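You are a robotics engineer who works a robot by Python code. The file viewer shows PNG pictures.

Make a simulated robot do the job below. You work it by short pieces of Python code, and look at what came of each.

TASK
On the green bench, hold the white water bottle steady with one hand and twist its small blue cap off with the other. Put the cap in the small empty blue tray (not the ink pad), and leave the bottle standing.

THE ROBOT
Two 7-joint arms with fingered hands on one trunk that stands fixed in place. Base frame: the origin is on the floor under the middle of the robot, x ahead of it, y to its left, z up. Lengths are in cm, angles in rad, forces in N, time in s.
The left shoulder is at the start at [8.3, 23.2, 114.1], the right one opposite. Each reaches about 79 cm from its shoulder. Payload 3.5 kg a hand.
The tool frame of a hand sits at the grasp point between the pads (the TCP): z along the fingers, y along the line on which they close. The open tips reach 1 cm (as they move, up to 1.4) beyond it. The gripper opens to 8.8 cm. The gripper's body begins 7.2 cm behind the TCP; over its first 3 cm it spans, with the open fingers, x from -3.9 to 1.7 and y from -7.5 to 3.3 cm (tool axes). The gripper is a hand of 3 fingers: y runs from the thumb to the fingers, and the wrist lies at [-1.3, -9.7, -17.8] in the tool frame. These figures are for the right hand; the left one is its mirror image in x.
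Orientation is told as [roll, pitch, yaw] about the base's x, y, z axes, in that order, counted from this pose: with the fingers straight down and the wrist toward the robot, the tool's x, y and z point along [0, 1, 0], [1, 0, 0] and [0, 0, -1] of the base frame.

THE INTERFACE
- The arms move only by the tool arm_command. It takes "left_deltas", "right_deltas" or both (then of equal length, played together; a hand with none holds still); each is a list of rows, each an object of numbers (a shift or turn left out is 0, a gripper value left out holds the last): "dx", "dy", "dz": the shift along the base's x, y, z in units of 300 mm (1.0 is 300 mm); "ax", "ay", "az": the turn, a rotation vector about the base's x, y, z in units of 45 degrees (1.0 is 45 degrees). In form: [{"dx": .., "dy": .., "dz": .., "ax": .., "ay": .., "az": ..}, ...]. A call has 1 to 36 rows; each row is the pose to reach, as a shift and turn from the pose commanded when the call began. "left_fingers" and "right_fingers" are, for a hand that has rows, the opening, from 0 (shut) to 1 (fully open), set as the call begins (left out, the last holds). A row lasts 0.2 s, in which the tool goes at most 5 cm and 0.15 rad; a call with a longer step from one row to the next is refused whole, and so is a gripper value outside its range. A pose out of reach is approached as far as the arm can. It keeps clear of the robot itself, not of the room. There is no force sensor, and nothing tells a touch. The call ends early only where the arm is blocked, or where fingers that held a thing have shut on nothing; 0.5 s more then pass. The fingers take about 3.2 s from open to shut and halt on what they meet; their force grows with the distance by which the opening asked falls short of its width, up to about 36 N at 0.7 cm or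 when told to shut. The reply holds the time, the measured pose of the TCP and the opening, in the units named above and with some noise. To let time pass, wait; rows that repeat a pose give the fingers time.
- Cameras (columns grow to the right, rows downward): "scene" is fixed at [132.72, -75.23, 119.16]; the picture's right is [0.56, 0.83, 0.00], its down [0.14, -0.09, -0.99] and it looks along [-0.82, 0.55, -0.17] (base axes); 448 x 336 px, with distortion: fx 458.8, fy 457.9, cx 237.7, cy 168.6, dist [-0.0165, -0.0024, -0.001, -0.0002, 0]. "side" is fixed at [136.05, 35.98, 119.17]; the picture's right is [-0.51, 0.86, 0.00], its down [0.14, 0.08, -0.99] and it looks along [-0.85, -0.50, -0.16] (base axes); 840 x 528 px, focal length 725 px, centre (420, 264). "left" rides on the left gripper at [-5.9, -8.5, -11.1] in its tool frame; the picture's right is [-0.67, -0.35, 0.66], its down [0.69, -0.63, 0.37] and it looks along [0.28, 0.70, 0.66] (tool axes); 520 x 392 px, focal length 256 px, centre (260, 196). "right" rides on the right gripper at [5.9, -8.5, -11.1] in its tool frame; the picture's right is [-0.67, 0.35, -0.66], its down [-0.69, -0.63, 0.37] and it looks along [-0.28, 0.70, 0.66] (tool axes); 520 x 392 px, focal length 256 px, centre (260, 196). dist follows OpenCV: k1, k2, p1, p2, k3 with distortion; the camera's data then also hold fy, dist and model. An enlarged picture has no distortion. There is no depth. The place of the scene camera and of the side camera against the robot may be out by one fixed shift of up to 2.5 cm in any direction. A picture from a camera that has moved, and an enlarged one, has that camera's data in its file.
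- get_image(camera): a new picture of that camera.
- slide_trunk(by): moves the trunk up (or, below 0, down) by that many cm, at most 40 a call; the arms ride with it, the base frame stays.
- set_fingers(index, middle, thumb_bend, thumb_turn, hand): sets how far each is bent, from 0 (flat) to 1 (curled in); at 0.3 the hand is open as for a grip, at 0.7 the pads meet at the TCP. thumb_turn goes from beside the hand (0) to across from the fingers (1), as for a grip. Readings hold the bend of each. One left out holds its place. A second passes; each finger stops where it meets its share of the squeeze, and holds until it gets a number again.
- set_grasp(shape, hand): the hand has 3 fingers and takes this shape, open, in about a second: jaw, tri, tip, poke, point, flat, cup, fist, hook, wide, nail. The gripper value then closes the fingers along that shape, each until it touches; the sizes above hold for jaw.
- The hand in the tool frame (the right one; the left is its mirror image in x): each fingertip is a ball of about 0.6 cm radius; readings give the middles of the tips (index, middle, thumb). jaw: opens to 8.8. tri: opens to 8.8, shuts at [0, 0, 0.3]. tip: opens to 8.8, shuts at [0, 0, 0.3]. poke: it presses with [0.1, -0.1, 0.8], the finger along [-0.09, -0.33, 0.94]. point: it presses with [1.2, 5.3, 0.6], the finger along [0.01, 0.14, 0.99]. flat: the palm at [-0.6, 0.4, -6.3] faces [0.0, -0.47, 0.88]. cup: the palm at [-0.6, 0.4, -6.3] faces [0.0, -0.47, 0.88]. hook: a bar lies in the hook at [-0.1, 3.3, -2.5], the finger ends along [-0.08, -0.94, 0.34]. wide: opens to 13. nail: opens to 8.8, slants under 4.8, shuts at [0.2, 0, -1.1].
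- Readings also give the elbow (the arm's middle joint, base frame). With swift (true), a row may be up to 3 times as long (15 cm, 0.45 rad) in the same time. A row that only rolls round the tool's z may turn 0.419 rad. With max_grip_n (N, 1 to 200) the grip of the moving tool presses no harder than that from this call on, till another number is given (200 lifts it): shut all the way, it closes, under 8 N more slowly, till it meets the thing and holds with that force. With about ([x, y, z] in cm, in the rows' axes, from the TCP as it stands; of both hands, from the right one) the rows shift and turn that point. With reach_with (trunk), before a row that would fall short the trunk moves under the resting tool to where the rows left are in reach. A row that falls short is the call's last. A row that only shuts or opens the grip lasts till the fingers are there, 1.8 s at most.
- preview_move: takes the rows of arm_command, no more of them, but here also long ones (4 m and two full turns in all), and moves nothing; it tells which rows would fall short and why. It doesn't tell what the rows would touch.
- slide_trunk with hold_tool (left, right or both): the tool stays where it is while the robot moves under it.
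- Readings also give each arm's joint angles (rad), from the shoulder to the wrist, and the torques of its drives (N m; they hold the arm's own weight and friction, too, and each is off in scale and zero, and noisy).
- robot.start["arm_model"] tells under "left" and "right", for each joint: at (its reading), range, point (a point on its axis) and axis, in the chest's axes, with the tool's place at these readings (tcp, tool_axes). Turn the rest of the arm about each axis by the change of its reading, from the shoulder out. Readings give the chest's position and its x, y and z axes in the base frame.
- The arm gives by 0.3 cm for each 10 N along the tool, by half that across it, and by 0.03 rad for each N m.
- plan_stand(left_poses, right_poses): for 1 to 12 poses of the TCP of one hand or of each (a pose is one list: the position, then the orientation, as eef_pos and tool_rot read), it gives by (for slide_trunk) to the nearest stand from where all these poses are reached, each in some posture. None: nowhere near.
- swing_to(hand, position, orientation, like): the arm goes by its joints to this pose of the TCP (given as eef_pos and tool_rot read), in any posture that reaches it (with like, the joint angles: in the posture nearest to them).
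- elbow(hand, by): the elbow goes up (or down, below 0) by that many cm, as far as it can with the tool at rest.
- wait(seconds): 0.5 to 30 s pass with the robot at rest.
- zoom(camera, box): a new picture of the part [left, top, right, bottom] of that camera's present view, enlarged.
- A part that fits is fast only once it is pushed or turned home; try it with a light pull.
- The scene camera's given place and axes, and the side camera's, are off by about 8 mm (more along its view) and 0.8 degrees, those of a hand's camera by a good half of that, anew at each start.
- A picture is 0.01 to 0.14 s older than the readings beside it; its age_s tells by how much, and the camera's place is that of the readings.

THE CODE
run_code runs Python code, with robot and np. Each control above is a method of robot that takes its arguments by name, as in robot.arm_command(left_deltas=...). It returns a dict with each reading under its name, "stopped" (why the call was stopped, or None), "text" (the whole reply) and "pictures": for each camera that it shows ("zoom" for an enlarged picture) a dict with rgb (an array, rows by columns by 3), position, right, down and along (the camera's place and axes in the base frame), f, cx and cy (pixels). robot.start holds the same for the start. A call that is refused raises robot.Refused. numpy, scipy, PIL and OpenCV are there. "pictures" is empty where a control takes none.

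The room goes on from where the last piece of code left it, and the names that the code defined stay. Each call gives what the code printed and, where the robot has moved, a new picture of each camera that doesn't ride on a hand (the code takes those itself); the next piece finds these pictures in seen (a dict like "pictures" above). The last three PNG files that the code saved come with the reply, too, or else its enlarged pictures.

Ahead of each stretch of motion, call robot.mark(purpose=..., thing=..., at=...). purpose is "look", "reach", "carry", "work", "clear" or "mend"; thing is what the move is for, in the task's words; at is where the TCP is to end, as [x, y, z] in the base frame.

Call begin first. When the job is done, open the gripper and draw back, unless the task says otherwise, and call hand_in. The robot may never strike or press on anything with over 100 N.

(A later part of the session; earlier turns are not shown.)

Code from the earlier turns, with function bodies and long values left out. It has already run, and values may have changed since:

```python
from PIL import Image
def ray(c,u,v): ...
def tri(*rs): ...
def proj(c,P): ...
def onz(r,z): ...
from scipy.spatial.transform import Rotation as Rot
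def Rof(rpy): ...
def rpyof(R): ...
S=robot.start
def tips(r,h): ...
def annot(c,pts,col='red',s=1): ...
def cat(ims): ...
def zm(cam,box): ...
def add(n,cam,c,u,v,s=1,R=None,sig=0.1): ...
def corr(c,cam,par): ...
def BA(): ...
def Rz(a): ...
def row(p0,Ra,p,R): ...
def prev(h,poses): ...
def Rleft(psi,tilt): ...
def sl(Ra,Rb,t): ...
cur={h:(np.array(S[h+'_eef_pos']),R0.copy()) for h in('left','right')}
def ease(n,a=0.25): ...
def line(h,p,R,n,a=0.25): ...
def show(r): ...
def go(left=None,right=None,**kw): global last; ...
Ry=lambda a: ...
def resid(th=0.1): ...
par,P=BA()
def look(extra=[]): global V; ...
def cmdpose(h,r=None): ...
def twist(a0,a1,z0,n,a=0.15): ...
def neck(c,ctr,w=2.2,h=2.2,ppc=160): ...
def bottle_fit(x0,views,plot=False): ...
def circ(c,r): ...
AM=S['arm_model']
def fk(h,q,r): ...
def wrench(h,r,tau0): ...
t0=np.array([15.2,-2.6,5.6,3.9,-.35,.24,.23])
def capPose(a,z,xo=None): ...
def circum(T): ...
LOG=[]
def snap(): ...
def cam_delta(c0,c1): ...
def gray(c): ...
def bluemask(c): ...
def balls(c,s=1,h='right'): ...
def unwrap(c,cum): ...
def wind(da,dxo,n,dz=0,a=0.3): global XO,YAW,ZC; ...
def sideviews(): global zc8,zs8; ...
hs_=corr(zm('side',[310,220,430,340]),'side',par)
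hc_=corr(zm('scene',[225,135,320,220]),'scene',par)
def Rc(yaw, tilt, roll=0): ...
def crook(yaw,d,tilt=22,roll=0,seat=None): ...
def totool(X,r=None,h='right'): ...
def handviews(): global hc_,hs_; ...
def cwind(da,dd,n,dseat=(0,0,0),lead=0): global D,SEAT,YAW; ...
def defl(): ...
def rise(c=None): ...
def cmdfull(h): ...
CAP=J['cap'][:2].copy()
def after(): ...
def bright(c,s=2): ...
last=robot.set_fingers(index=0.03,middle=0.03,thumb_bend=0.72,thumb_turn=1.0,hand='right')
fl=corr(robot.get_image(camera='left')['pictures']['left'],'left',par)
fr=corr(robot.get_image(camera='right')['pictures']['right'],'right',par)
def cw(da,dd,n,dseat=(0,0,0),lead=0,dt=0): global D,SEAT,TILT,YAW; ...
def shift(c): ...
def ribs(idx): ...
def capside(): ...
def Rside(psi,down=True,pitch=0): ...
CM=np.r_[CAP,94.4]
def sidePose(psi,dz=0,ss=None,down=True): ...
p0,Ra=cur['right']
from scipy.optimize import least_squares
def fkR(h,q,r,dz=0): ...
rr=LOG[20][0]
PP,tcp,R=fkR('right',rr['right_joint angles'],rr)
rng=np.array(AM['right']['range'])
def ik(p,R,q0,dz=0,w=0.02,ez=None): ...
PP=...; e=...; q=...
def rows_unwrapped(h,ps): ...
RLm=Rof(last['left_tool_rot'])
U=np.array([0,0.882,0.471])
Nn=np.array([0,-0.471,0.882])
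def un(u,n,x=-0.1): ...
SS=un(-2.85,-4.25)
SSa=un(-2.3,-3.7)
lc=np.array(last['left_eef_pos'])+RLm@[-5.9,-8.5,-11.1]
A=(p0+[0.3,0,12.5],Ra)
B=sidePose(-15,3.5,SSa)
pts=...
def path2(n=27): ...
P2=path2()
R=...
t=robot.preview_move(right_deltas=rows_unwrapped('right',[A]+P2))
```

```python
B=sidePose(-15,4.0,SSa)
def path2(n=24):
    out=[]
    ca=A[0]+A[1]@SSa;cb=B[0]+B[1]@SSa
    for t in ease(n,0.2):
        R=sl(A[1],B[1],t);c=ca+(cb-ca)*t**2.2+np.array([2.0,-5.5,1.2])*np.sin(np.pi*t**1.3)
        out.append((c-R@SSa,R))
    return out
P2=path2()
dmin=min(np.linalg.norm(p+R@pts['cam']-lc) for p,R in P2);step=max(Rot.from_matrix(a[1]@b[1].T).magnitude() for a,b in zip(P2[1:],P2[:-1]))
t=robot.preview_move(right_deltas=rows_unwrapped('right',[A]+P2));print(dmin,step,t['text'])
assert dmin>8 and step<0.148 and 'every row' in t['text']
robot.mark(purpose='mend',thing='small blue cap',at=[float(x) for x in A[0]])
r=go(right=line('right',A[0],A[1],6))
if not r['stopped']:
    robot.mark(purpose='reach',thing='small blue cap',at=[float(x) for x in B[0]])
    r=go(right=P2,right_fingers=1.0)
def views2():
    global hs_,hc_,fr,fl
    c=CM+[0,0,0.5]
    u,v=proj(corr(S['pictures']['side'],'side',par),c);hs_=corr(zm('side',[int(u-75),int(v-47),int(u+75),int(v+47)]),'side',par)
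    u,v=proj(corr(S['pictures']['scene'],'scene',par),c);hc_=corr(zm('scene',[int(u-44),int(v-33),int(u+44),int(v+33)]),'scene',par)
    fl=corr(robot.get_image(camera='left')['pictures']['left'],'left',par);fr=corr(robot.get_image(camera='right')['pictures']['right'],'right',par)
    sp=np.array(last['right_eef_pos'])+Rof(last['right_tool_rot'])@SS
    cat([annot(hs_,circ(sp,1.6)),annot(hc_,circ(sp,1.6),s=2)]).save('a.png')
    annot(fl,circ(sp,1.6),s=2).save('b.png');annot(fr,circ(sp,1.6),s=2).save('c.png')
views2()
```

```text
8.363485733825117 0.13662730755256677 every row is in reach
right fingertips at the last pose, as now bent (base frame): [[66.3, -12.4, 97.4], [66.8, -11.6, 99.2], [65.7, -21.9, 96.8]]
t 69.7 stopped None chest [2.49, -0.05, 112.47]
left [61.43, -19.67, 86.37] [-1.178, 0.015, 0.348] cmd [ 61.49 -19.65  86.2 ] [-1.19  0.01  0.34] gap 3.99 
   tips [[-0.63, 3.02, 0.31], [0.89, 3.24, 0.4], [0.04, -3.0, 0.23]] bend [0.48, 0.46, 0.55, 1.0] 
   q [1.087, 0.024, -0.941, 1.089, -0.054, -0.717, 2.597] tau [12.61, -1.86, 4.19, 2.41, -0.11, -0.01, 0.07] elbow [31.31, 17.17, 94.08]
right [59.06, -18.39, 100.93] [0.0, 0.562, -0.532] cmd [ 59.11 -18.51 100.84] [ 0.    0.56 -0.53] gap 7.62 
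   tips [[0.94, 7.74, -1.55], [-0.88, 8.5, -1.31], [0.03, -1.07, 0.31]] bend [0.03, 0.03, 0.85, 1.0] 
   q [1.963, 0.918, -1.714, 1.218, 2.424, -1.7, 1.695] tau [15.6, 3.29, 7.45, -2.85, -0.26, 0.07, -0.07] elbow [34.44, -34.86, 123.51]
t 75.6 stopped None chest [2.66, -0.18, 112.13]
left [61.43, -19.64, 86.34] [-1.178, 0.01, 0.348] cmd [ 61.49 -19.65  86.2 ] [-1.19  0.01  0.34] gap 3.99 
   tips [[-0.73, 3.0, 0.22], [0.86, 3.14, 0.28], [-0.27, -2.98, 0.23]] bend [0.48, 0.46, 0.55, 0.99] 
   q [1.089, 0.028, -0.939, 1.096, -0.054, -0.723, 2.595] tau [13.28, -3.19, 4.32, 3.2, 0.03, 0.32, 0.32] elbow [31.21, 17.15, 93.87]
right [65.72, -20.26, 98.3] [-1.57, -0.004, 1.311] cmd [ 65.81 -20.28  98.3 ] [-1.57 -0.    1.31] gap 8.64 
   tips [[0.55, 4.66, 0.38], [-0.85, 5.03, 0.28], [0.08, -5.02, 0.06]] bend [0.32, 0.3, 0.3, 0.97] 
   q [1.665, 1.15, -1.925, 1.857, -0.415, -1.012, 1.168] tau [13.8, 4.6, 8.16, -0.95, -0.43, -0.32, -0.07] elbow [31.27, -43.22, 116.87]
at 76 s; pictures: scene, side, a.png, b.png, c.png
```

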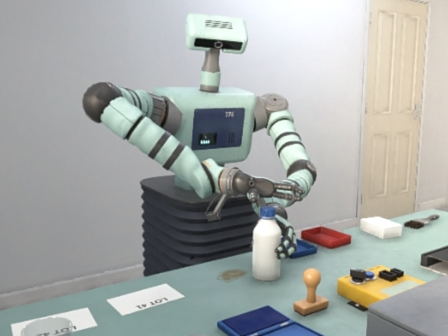

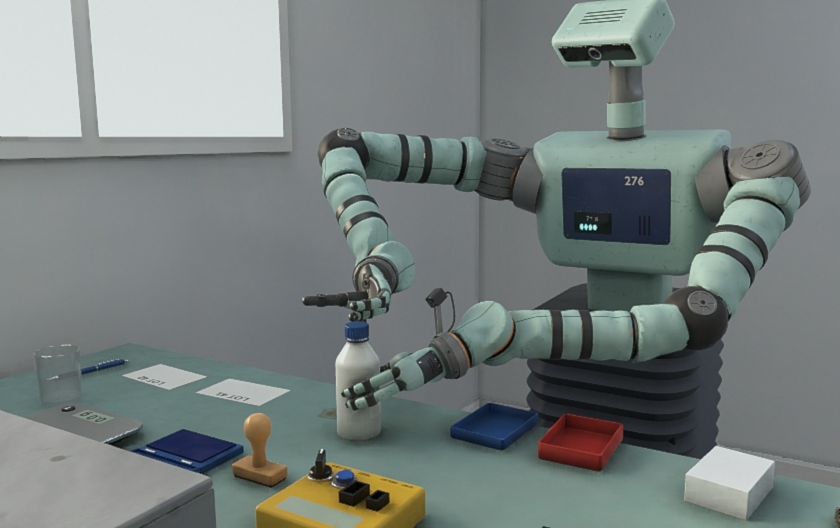

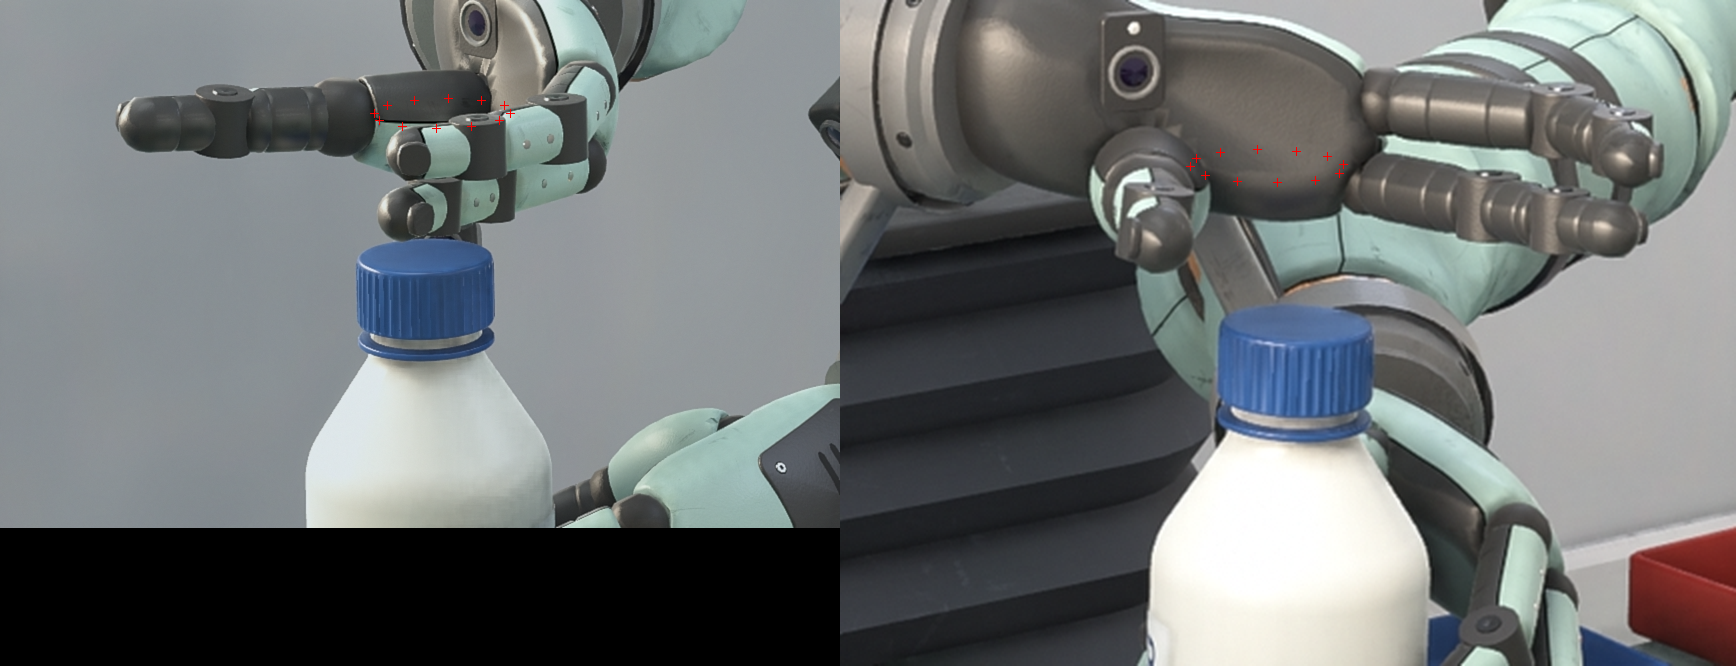

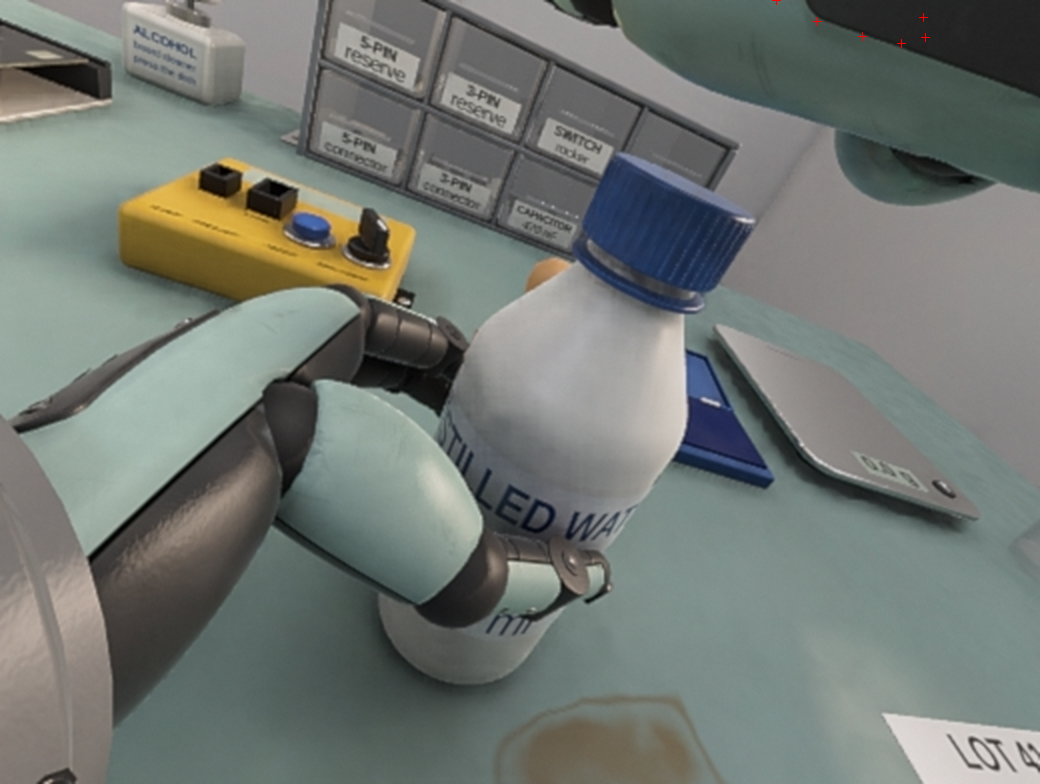

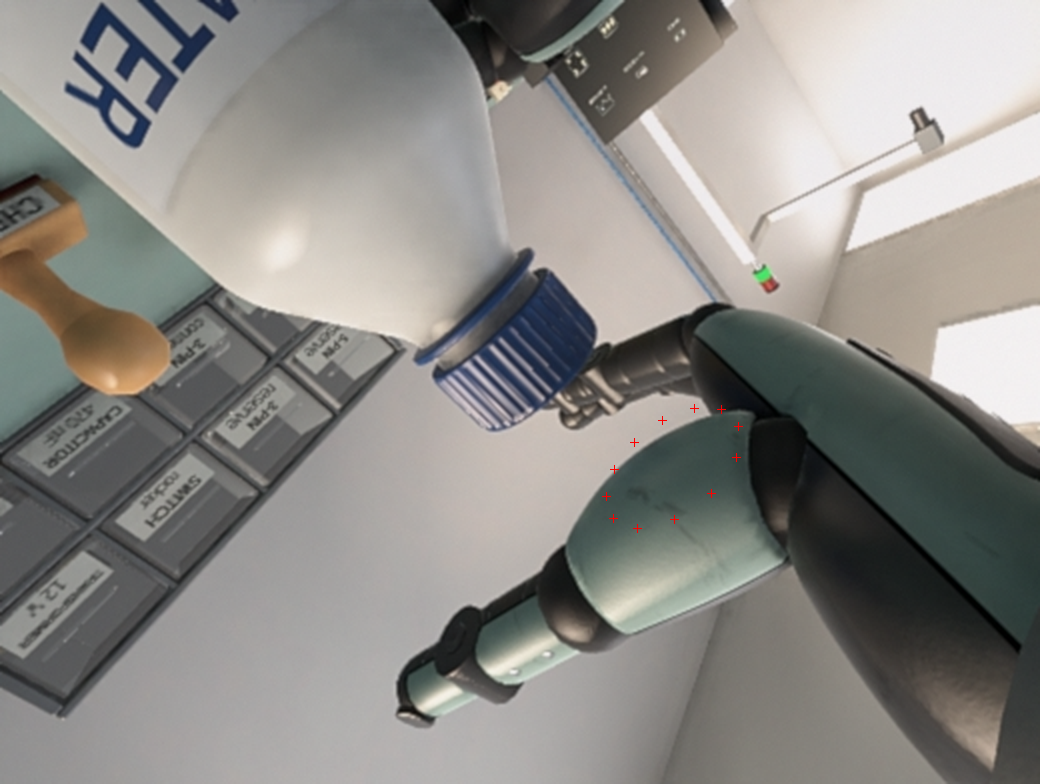

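```python
def ov(C):
    return list(circ(np.r_[C,95.17],1.6))+list(circ(np.r_[C,93.63],1.6))+list(tips(last,'right'))
Rr=Rof(last['right_tool_rot']);pr=np.array(last['right_eef_pos'])
ex=[pr+Rr@v for v in ([.95,2.35,-6.6],[-.9,2.6,-6.45],[.75,-2.33,-7.8])]
zr=corr(zm('right',[180,100,340,220]),'right',par)
annot(hs_,ov(CAP)+ex,s=2).save('a.png');annot(hc_,ov(CAP)+ex,s=3).save('b.png');annot(zr,ov(CAP),s=2).save('c.png')
tr1=np.array(last['right_joint torques'])
```

```text
at 76 s; pictures: a.png, b.png, c.png
```

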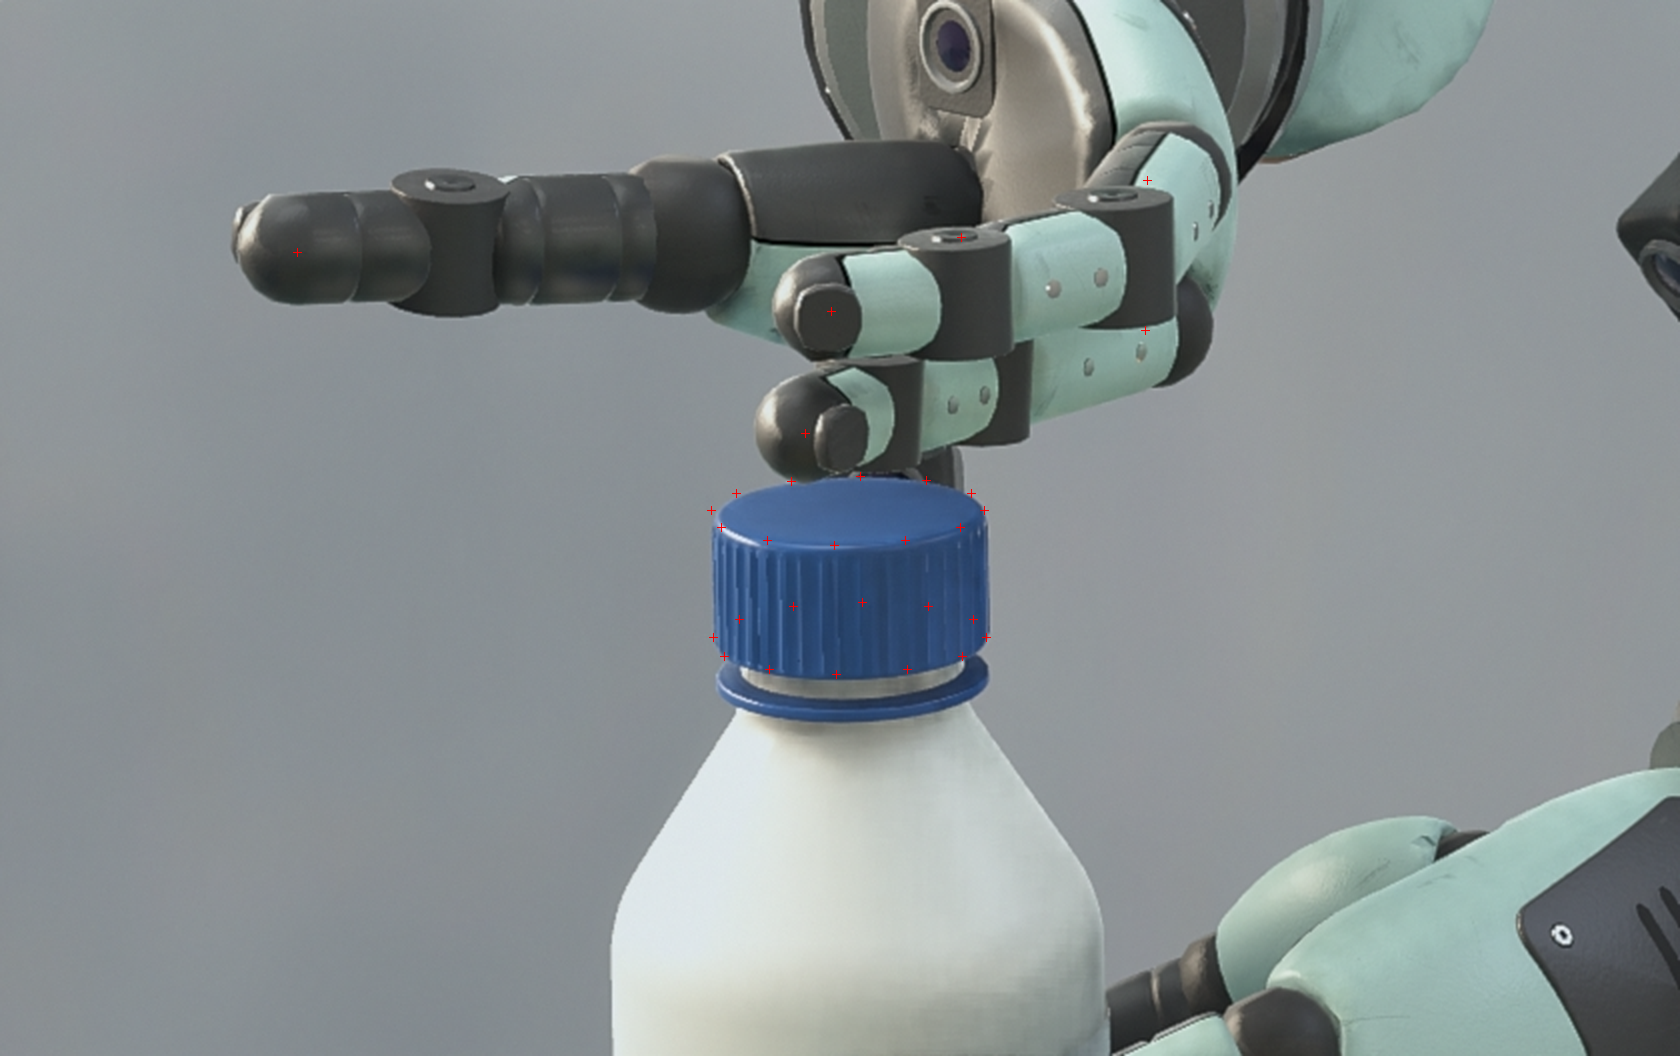

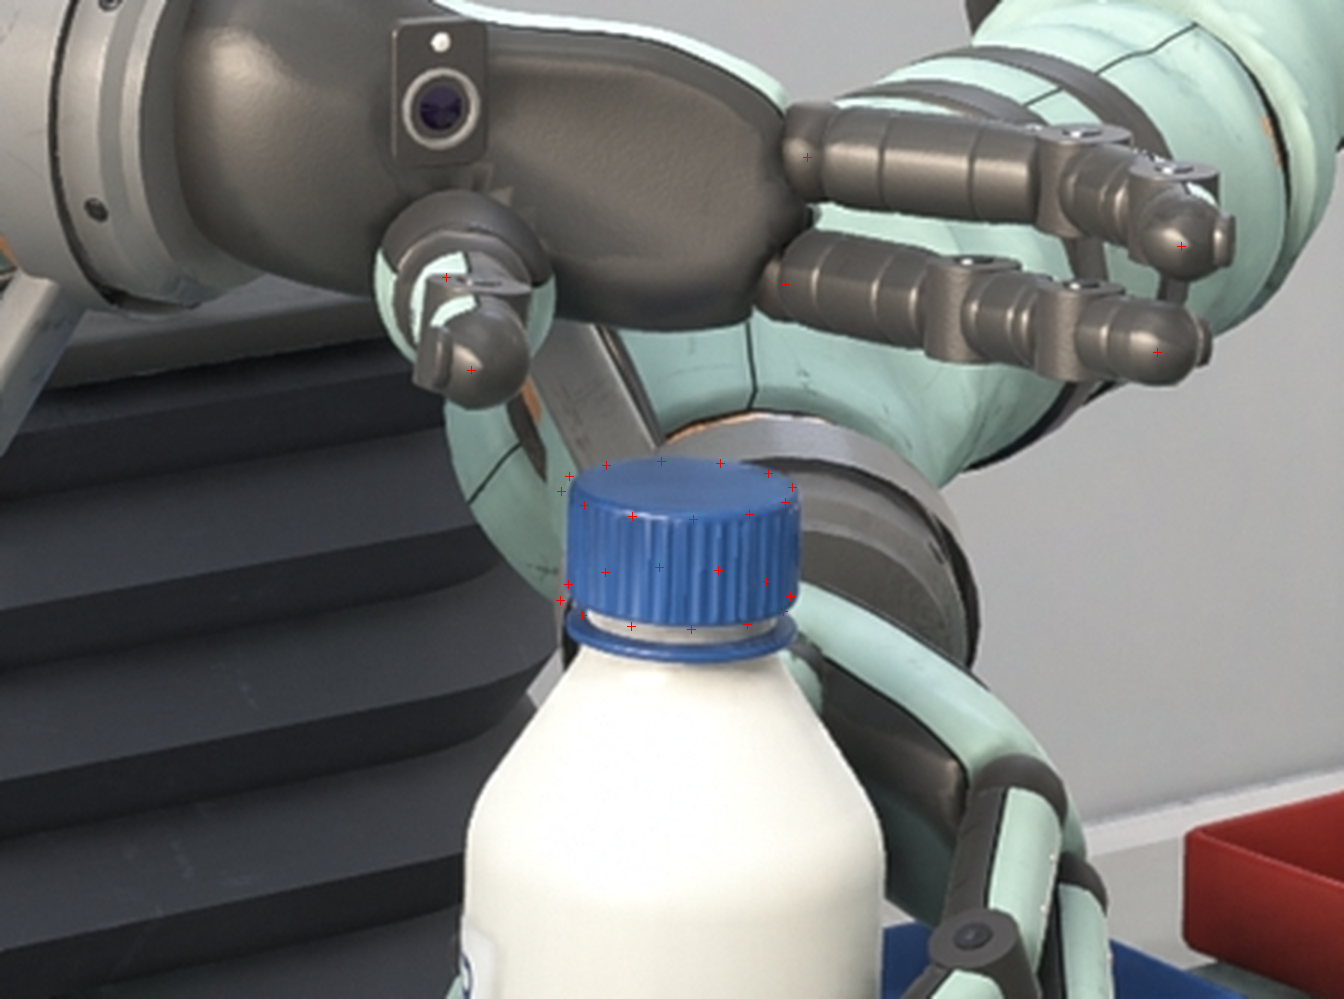

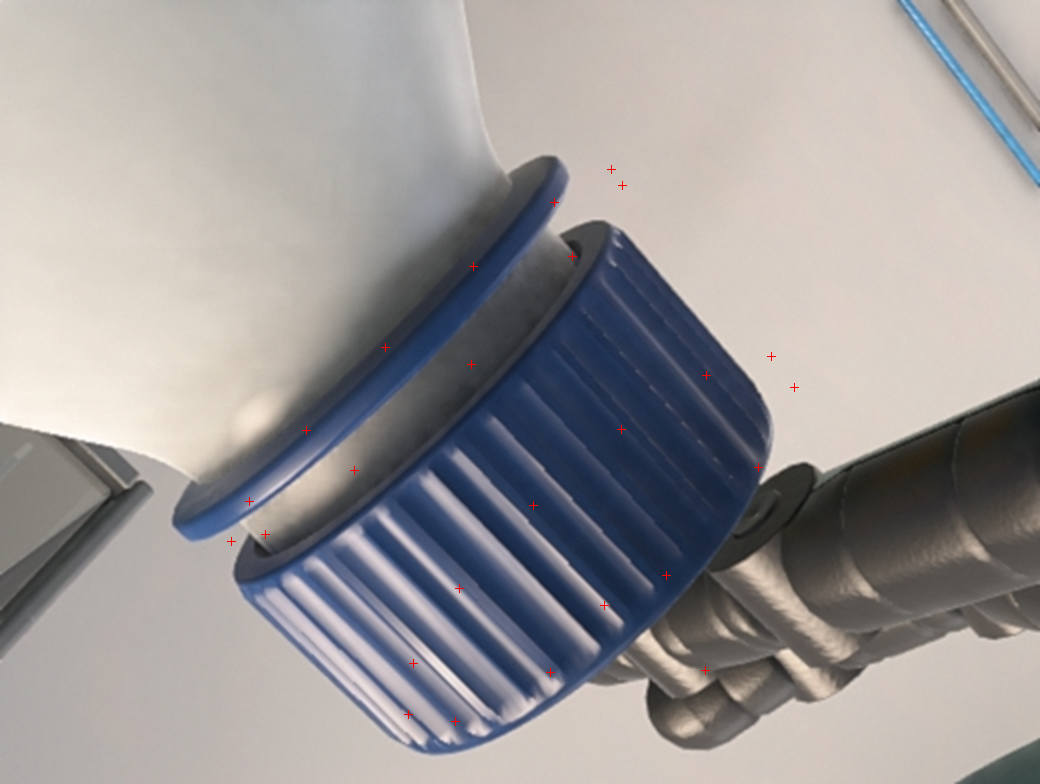

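```python
CAP=CAP+np.array([0.03,0.07]);CM=np.r_[CAP,94.4]+np.array([0.07,0,0])
def capzoom():
    u,v=proj(corr(S['pictures']['side'],'side',par),[61.55,-19.4,93.6]);a=corr(zm('side',[int(u-40),int(v-25),int(u+40),int(v+25)]),'side',par)
    u,v=proj(corr(S['pictures']['scene'],'scene',par),[61.55,-19.4,93.6]);b=corr(zm('scene',[int(u-24),int(v-18),int(u+24),int(v+18)]),'scene',par)
    return a,b
L2=[]
def snap2():
    a,b=capzoom();fl=corr(robot.get_image(camera='left')['pictures']['left'],'left',par);zr=corr(zm('right',[235,140,395,260]),'right',par)
    L2.append((last,a,b,fl,zr))
    print('wL',wrench('left',last,t0)[0],'wR',wrench('right',last,tr1)[0]);print('defl',defl());print('Lcam',cam_delta(L2[0][3],fl))
    sp=np.array(last['right_eef_pos'])+Rof(last['right_tool_rot'])@SS
    cat([annot(a,circ(np.r_[CAP,93.15],1.6)),annot(b,circ(np.r_[CAP,93.15],1.6),s=2)]).save('a.png');annot(fl,[],s=2).save('b.png')
    Image.fromarray(np.clip(255*(zr['rgb']/255.)**0.7,0,255).astype(np.uint8)).resize((1040,784),Image.LANCZOS).save('c.png')
snap2()
SSa=un(-2.3,-3.7,-0.15);SS=un(-2.8,-4.25,-0.15)
n=9;ez=np.r_[ease(6,0.3),1,1,1];es=np.r_[0,0,0,0,ease(5,0.3)]
ps=[sidePose(-15,4*(1-a),SSa+(SS-SSa)*b) for a,b in zip(ez,es)]
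robot.mark(purpose='reach',thing='small blue cap',at=[float(x) for x in ps[-1][0]])
r=go(right=ps);PSI=-15
snap2()
```

```text
wL [ 0.94  1.33  4.05  0.3   0.15 -0.15] wR [0. 0. 0. 0. 0. 0.]
defl (array([ 0.14, -0.01,  0.07]), array([-0.09,  0.02, -0.  ]))
Lcam (array([-0.,  0.,  0.]), array([ 0.01,  0.07, -0.01]))
t 77.6 stopped None chest [2.34, -0.15, 112.62]
left [61.46, -19.64, 86.34] [-1.178, 0.012, 0.348] cmd [ 61.49 -19.65  86.2 ] [-1.19  0.01  0.34] gap 3.99 
   tips [[-0.64, 3.12, 0.24], [0.86, 3.14, 0.28], [-0.27, -2.98, 0.23]] bend [0.48, 0.46, 0.55, 0.99] 
   q [1.086, 0.023, -0.941, 1.077, -0.066, -0.707, 2.601] tau [12.73, -3.66, 3.26, 3.77, 0.19, 0.3, 0.17] elbow [31.24, 17.18, 94.53]
right [66.57, -20.21, 94.26] [-1.57, -0.004, 1.311] cmd [ 66.65 -20.22  94.25] [-1.57  0.    1.31] gap 8.64 
   tips [[0.55, 4.66, 0.38], [-0.85, 5.03, 0.28], [0.08, -5.02, 0.06]] bend [0.32, 0.3, 0.3, 0.97] 
   q [1.56, 1.065, -1.916, 1.74, -0.497, -1.042, 1.239] tau [13.96, 4.5, 8.14, -1.24, -0.42, -0.39, -0.07] elbow [32.49, -42.1, 114.01]
wL [ 6.02 -0.96  3.22  0.03 -0.03 -0.2 ] wR [-1.15 -0.2   0.6  -0.05  0.16  0.04]
defl (array([ 0.14, -0.01,  0.07]), array([-0.08,  0.01,  0.01]))
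Lcam (array([ 0.11, -0.07,  0.04]), array([-0.94,  2.55,  2.75]))
at 78 s; pictures: scene, side, a.png, b.png, c.png
```

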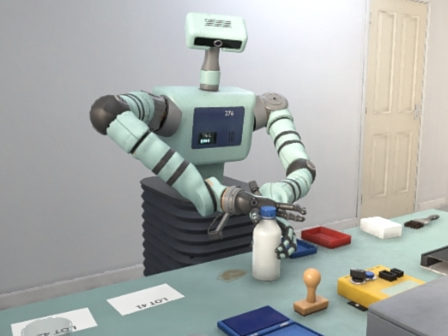

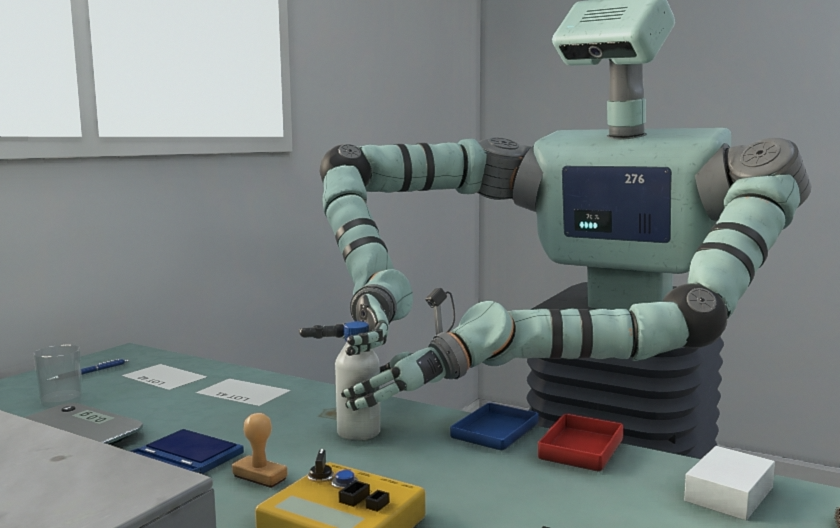

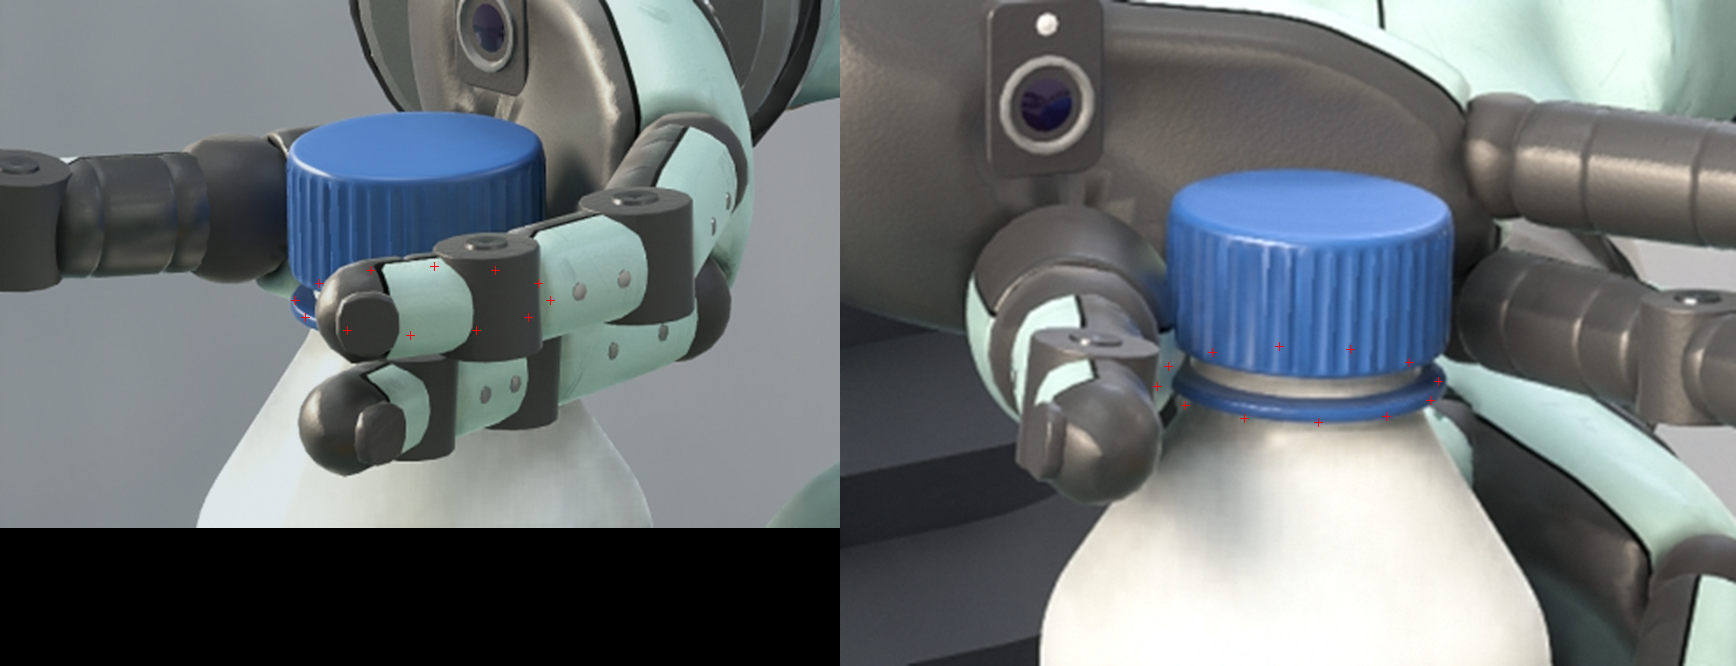

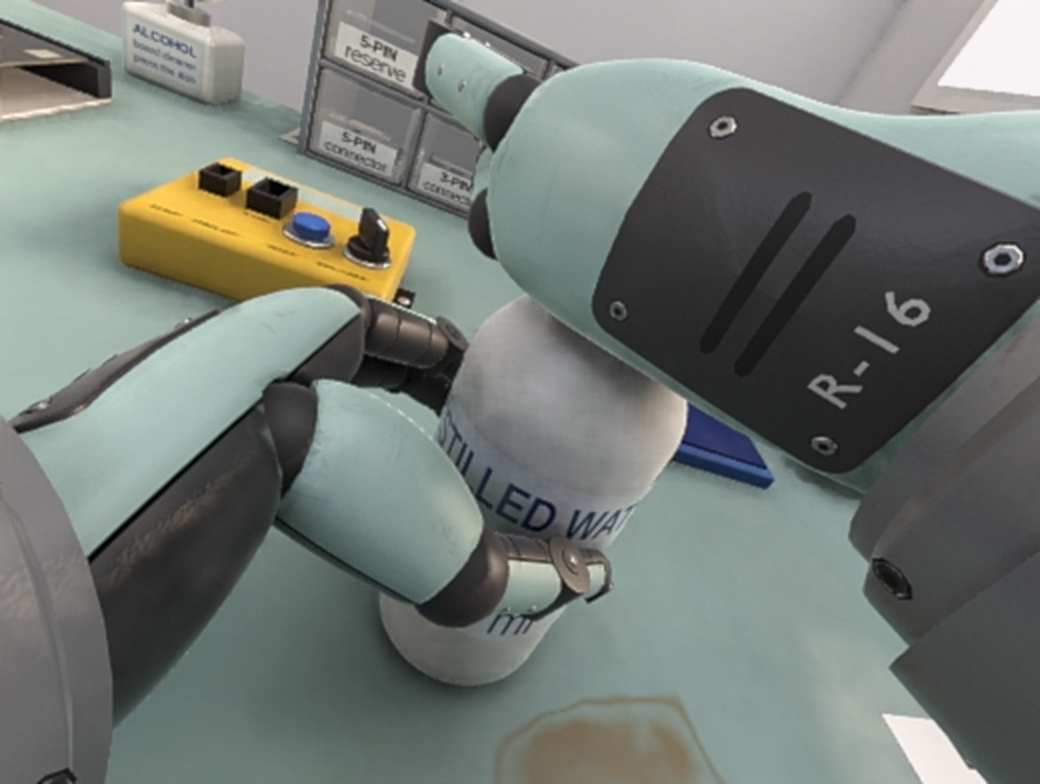

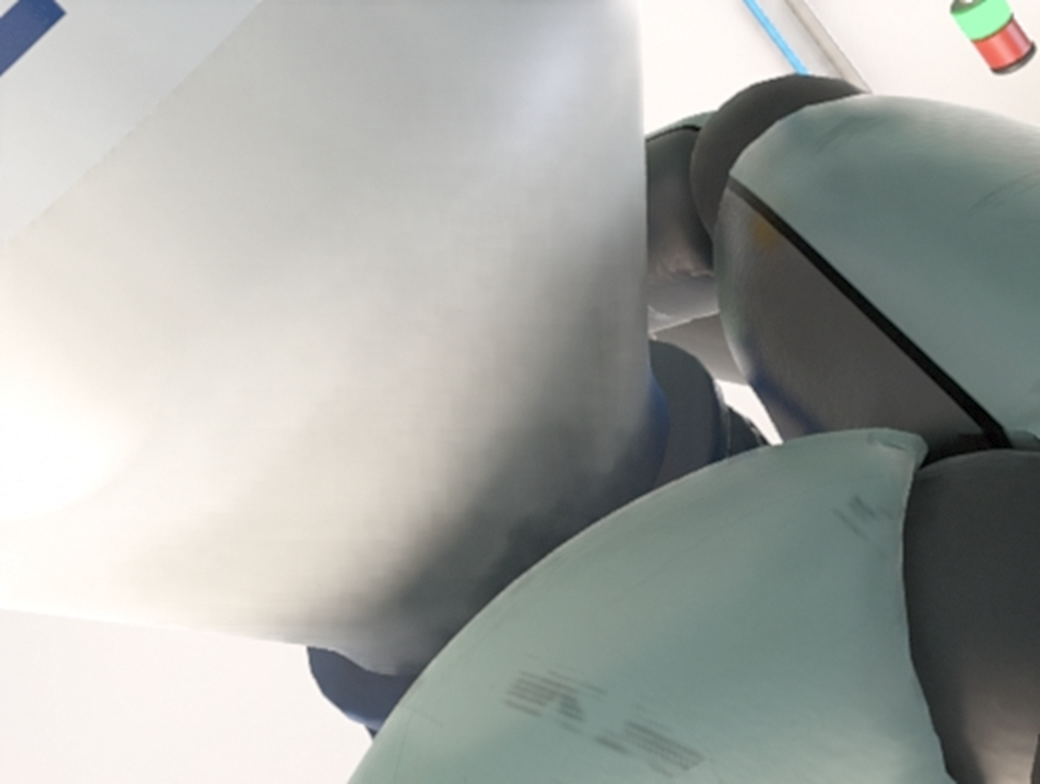

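```python
robot.mark(purpose='reach',thing='small blue cap',at=[float(x) for x in cur['right'][0]])
last=robot.set_fingers(index=1.0,middle=1.0,thumb_bend=0.3,thumb_turn=0.97,hand='right');show(last);print(last['text'][:300])
snap2()
```

```text
t 78.8 stopped None chest [2.35, -0.15, 112.62]
left [61.43, -19.67, 86.32] [-1.178, 0.011, 0.349] cmd [ 61.49 -19.65  86.2 ] [-1.19  0.01  0.34] gap 4.02 
   tips [[-0.7, 2.92, 0.32], [0.63, 3.25, 0.29], [-0.27, -2.98, 0.23]] bend [0.48, 0.46, 0.55, 0.99] 
   q [1.086, 0.023, -0.941, 1.079, -0.063, -0.709, 2.601] tau [12.75, -2.84, 4.22, 3.69, -0.04, 0.23, 0.19] elbow [31.24, 17.18, 94.53]
right [66.59, -20.2, 94.25] [-1.572, -0.004, 1.311] cmd [ 66.65 -20.22  94.25] [-1.57  0.    1.31] gap 3.96 
   tips [[0.63, 0.61, 0.44], [-0.79, -0.97, -1.69], [0.31, -4.76, 0.14]] bend [0.65, 0.82, 0.38, 0.98] 
   q [1.559, 1.063, -1.915, 1.738, -0.497, -1.042, 1.241] tau [13.89, 4.88, 8.28, -0.95, -0.57, -0.52, -0.09] elbow [32.39, -42.03, 113.95]
time_s: 78.8
left_eef_pos: [61.43, -19.67, 86.32]
left_tool_rot: [-1.178, 0.011, 0.349]
left_finger_gap: 4.02
left_shape: jaw
left_bend: [0.48, 0.46, 0.55, 0.99]
left_fingertips: [[-0.7, 2.92, 0.32], [0.63, 3.25, 0.29], [-0.27, -2.98, 0.23]]
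left_joint angles: [1.086, 0.023, -0.941, 1.079, -0.063, -
wL [ 5.45 -2.96  2.39  0.19  0.16 -0.05] wR [ 0.83  0.6  -0.37 -0.06  0.17 -0.11]
defl (array([ 0.12, -0.07,  0.07]), array([-0.06,  0.02,  0.  ]))
Lcam (array([ 0.06, -0.05,  0.04]), array([-3.4 ,  4.79,  1.85]))
at 79 s; pictures: scene, side, a.png, b.png, c.png
```

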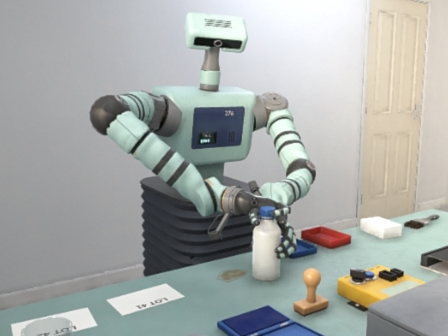

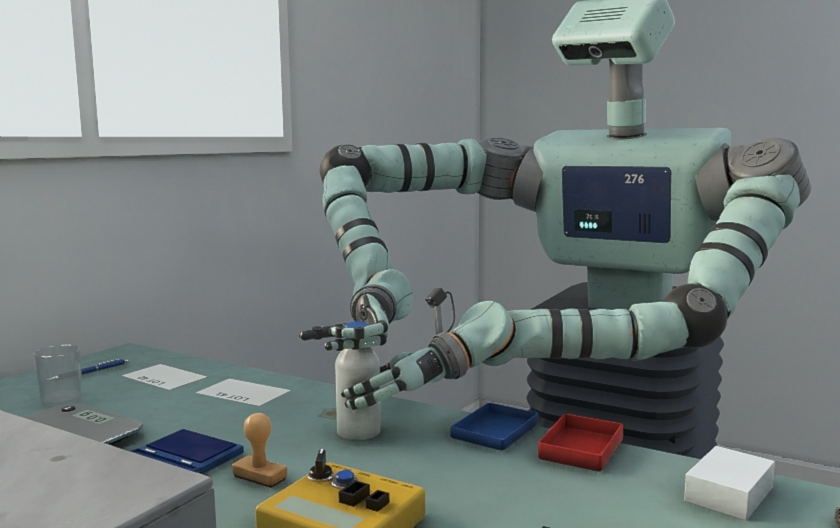

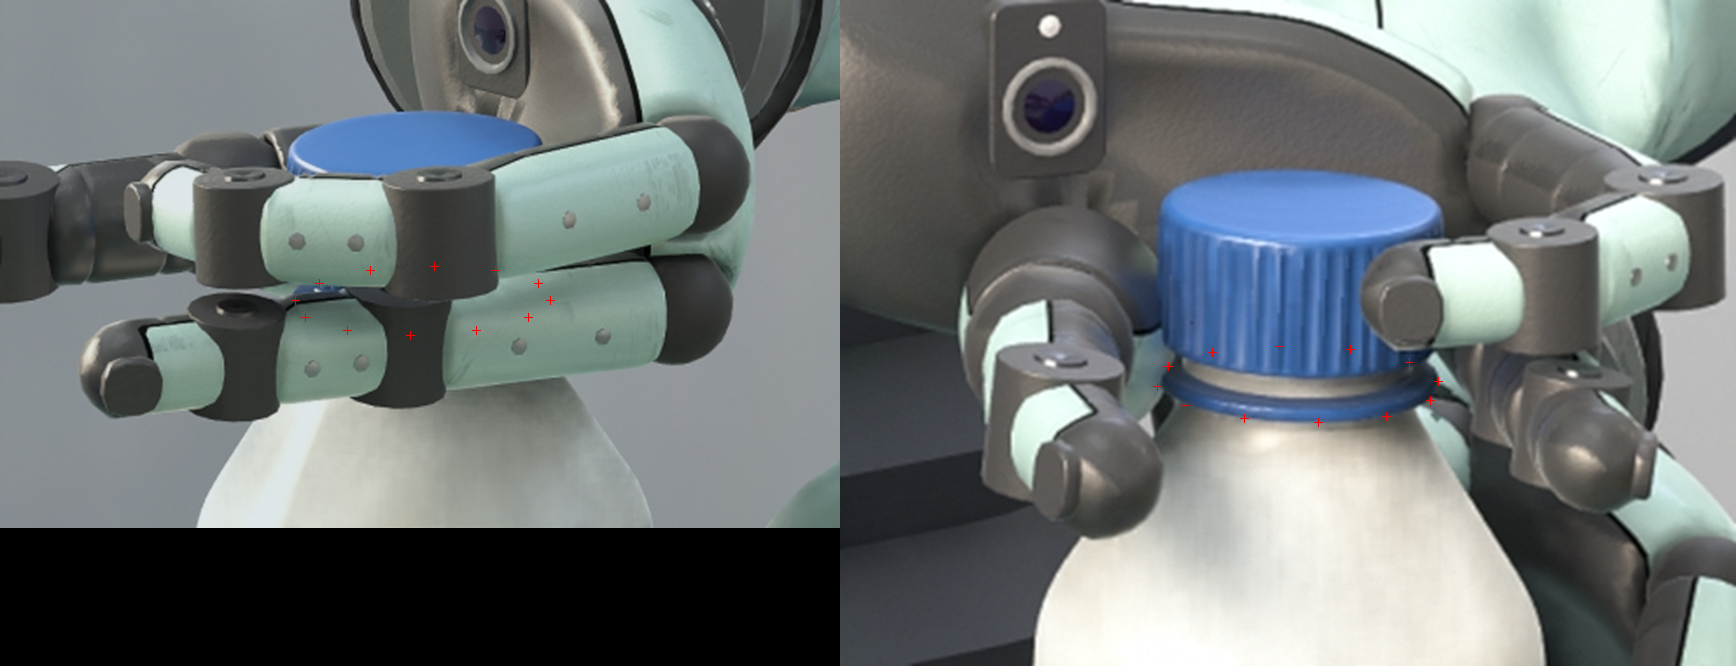

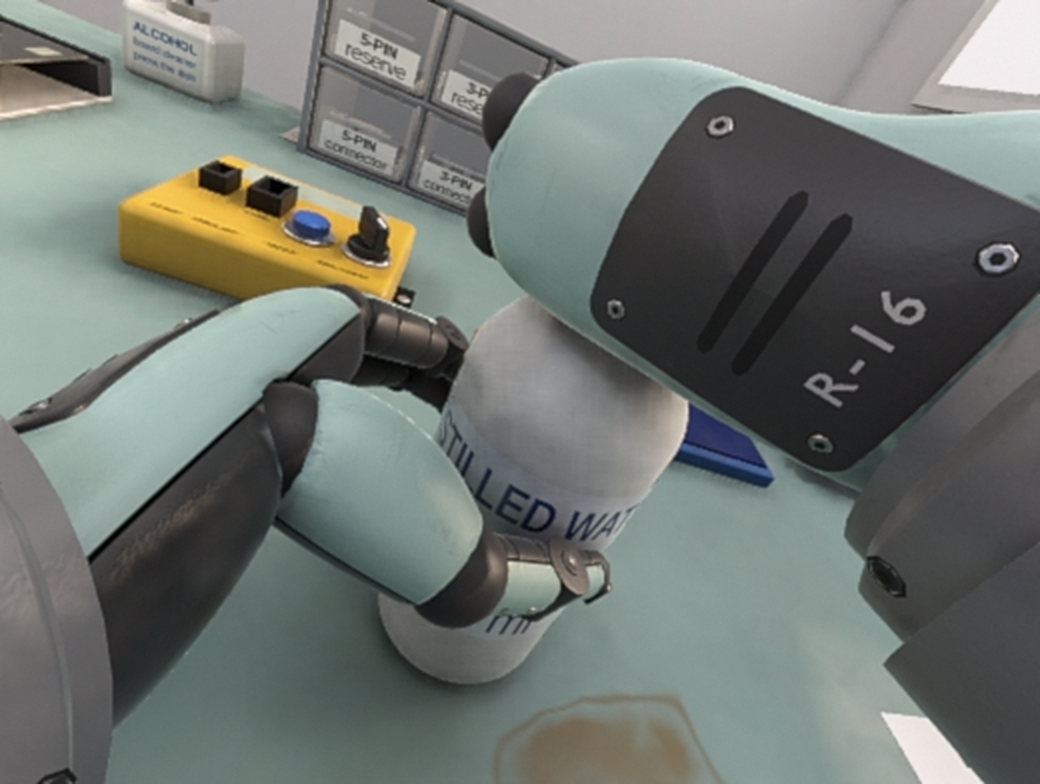

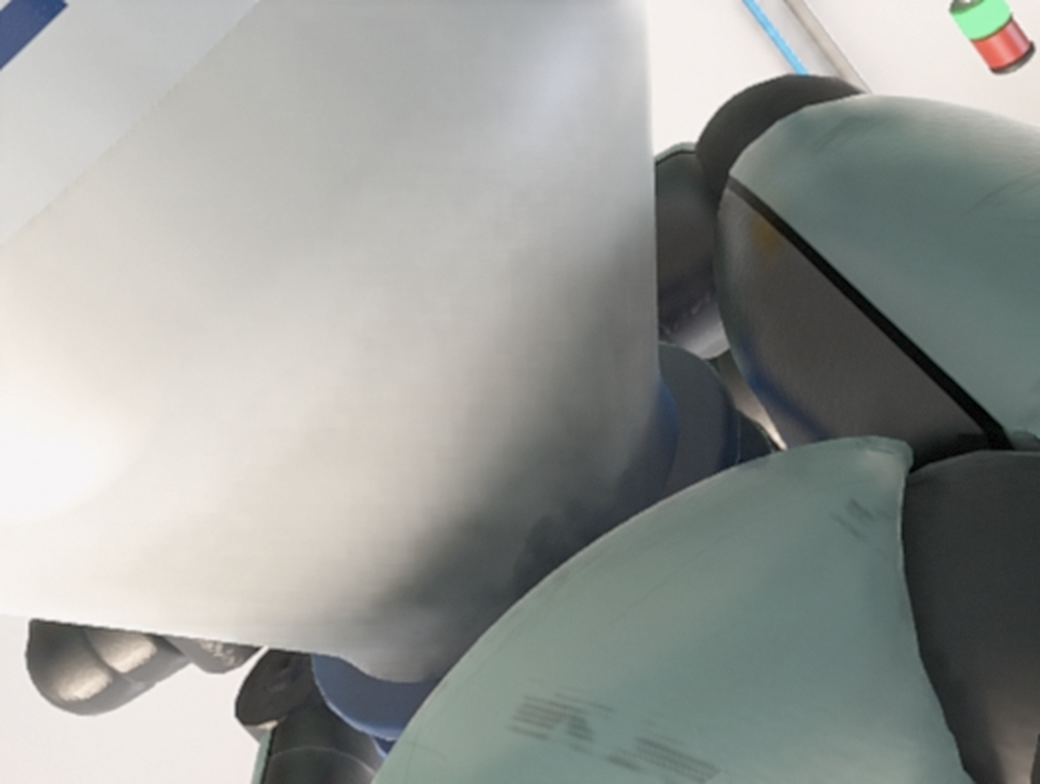

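```python
g=robot.get_image(camera='right');print(g['text'])
```

```text
taken
at 79 s; pictures: none, as the robot has not moved
```

```python
_,a,b,fl,zr=L2[-1]
def T2(pa,pb,nm):
    X,e=tri(ray(a,*pa),ray(b,(pb[0]-840)/2,pb[1]/2));t=totool(X);print(nm,t,'u,n',round(t@U,2),round(t@Nn,2),np.round(e,2));return t
T2((440,176),(1663,177),'mPIP');T2((243,176),(1540,228),'mDIP');T2((237,307),(1577,373),'iDIP');T2((12,177),(1058,357),'tIP')
T2((698,174),(1520,150),'mMCP');T2((415,146),(1301,205),'captop');T2((228,205),(1058,355),'tMCP')
T2((135,368),(1598,452),'itip')
t=robot.preview_move(right_deltas=[dict(dx=0.0)]);print(t['text'],tips(last,'right'))
```

```text
mPIP [-1.59  2.85 -2.62] u,n 1.28 -3.66 [0.02 0.02]
mDIP [-1.49  0.75 -1.31] u,n 0.05 -1.51 [0.05 0.05]
iDIP [ 0.04  1.04 -0.93] u,n 0.48 -1.32 [0.01 0.01]
tIP [-0.39 -4.66 -1.88] u,n -4.99 0.54 [0.05 0.05]
mMCP [-0.92  2.96 -6.64] u,n -0.52 -7.25 [0.04 0.04]
captop [-0.96 -0.49 -5.  ] u,n -2.79 -4.18 [0.04 0.04]
tMCP [ 0.32 -3.64 -4.49] u,n -5.32 -2.24 [0.01 0.01]
itip [0.58 0.71 0.35] u,n 0.79 -0.03 [0.04 0.04]
every row is in reach
right fingertips at the last pose, as now bent (base frame): [[67.3, -19.8, 93.6], [64.6, -20.7, 95.0], [65.5, -24.9, 93.9]] [[ 67.17 -19.72  93.62]
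 [ 64.71 -20.71  95.03]
 [ 65.5  -24.84  93.92]]
at 79 s; pictures: scene, side
```

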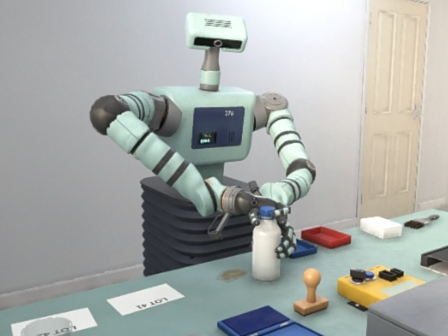

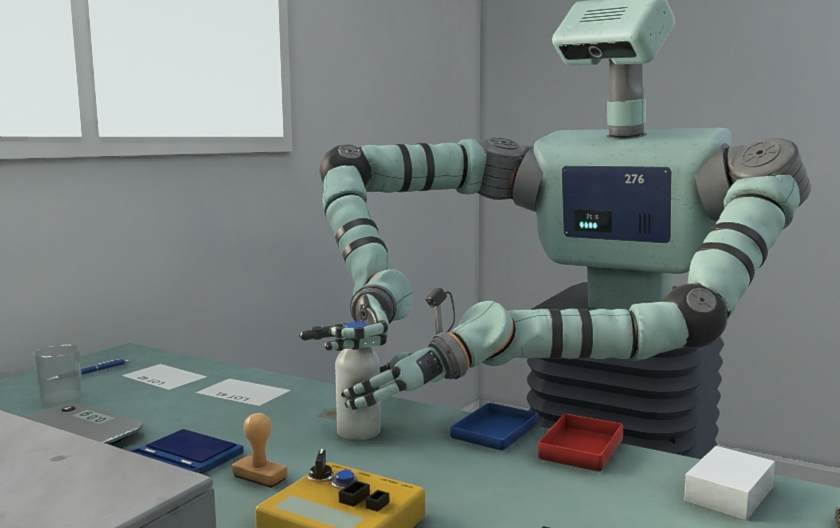

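```python
last=robot.wait(seconds=1.0);show(last)
snap2()
```

```text
t 79.8 stopped None chest [2.41, -0.17, 112.54]
left [61.45, -19.63, 86.34] [-1.18, 0.011, 0.349] cmd [ 61.49 -19.65  86.2 ] [-1.19  0.01  0.34] gap 4.02 
   tips [[-0.7, 2.92, 0.32], [0.63, 3.25, 0.29], [-0.05, -3.02, 0.24]] bend [0.48, 0.46, 0.55, 0.99] 
   q [1.082, 0.026, -0.941, 1.084, -0.063, -0.71, 2.601] tau [13.54, -3.67, 3.91, 3.21, 0.02, 0.43, 0.15] elbow [30.89, 17.14, 94.37]
right [66.68, -20.19, 94.32] [-1.569, -0.004, 1.313] cmd [ 66.65 -20.22  94.25] [-1.57  0.    1.31] gap 2.53 
   tips [[0.73, 0.82, 0.53], [-0.79, -1.23, -3.91], [-0.5, -3.0, 0.45]] bend [0.61, 0.94, 0.42, 1.0] 
   q [1.56, 1.065, -1.916, 1.735, -0.504, -1.033, 1.244] tau [13.91, 3.66, 7.66, 0.17, -0.74, -0.04, 0.0] elbow [32.02, -41.81, 113.67]
wL [-0.29  3.19  4.65  0.15  0.11  0.04] wR [ 2.26 -0.44  0.09 -0.02 -0.07 -0.42]
defl (array([0.14, 0.02, 0.13]), array([0.03, 0.03, 0.07]))
Lcam (array([-0.08,  0.13,  0.19]), array([-2.84,  6.34,  0.5 ]))
at 80 s; pictures: scene, side, a.png, b.png, c.png
```

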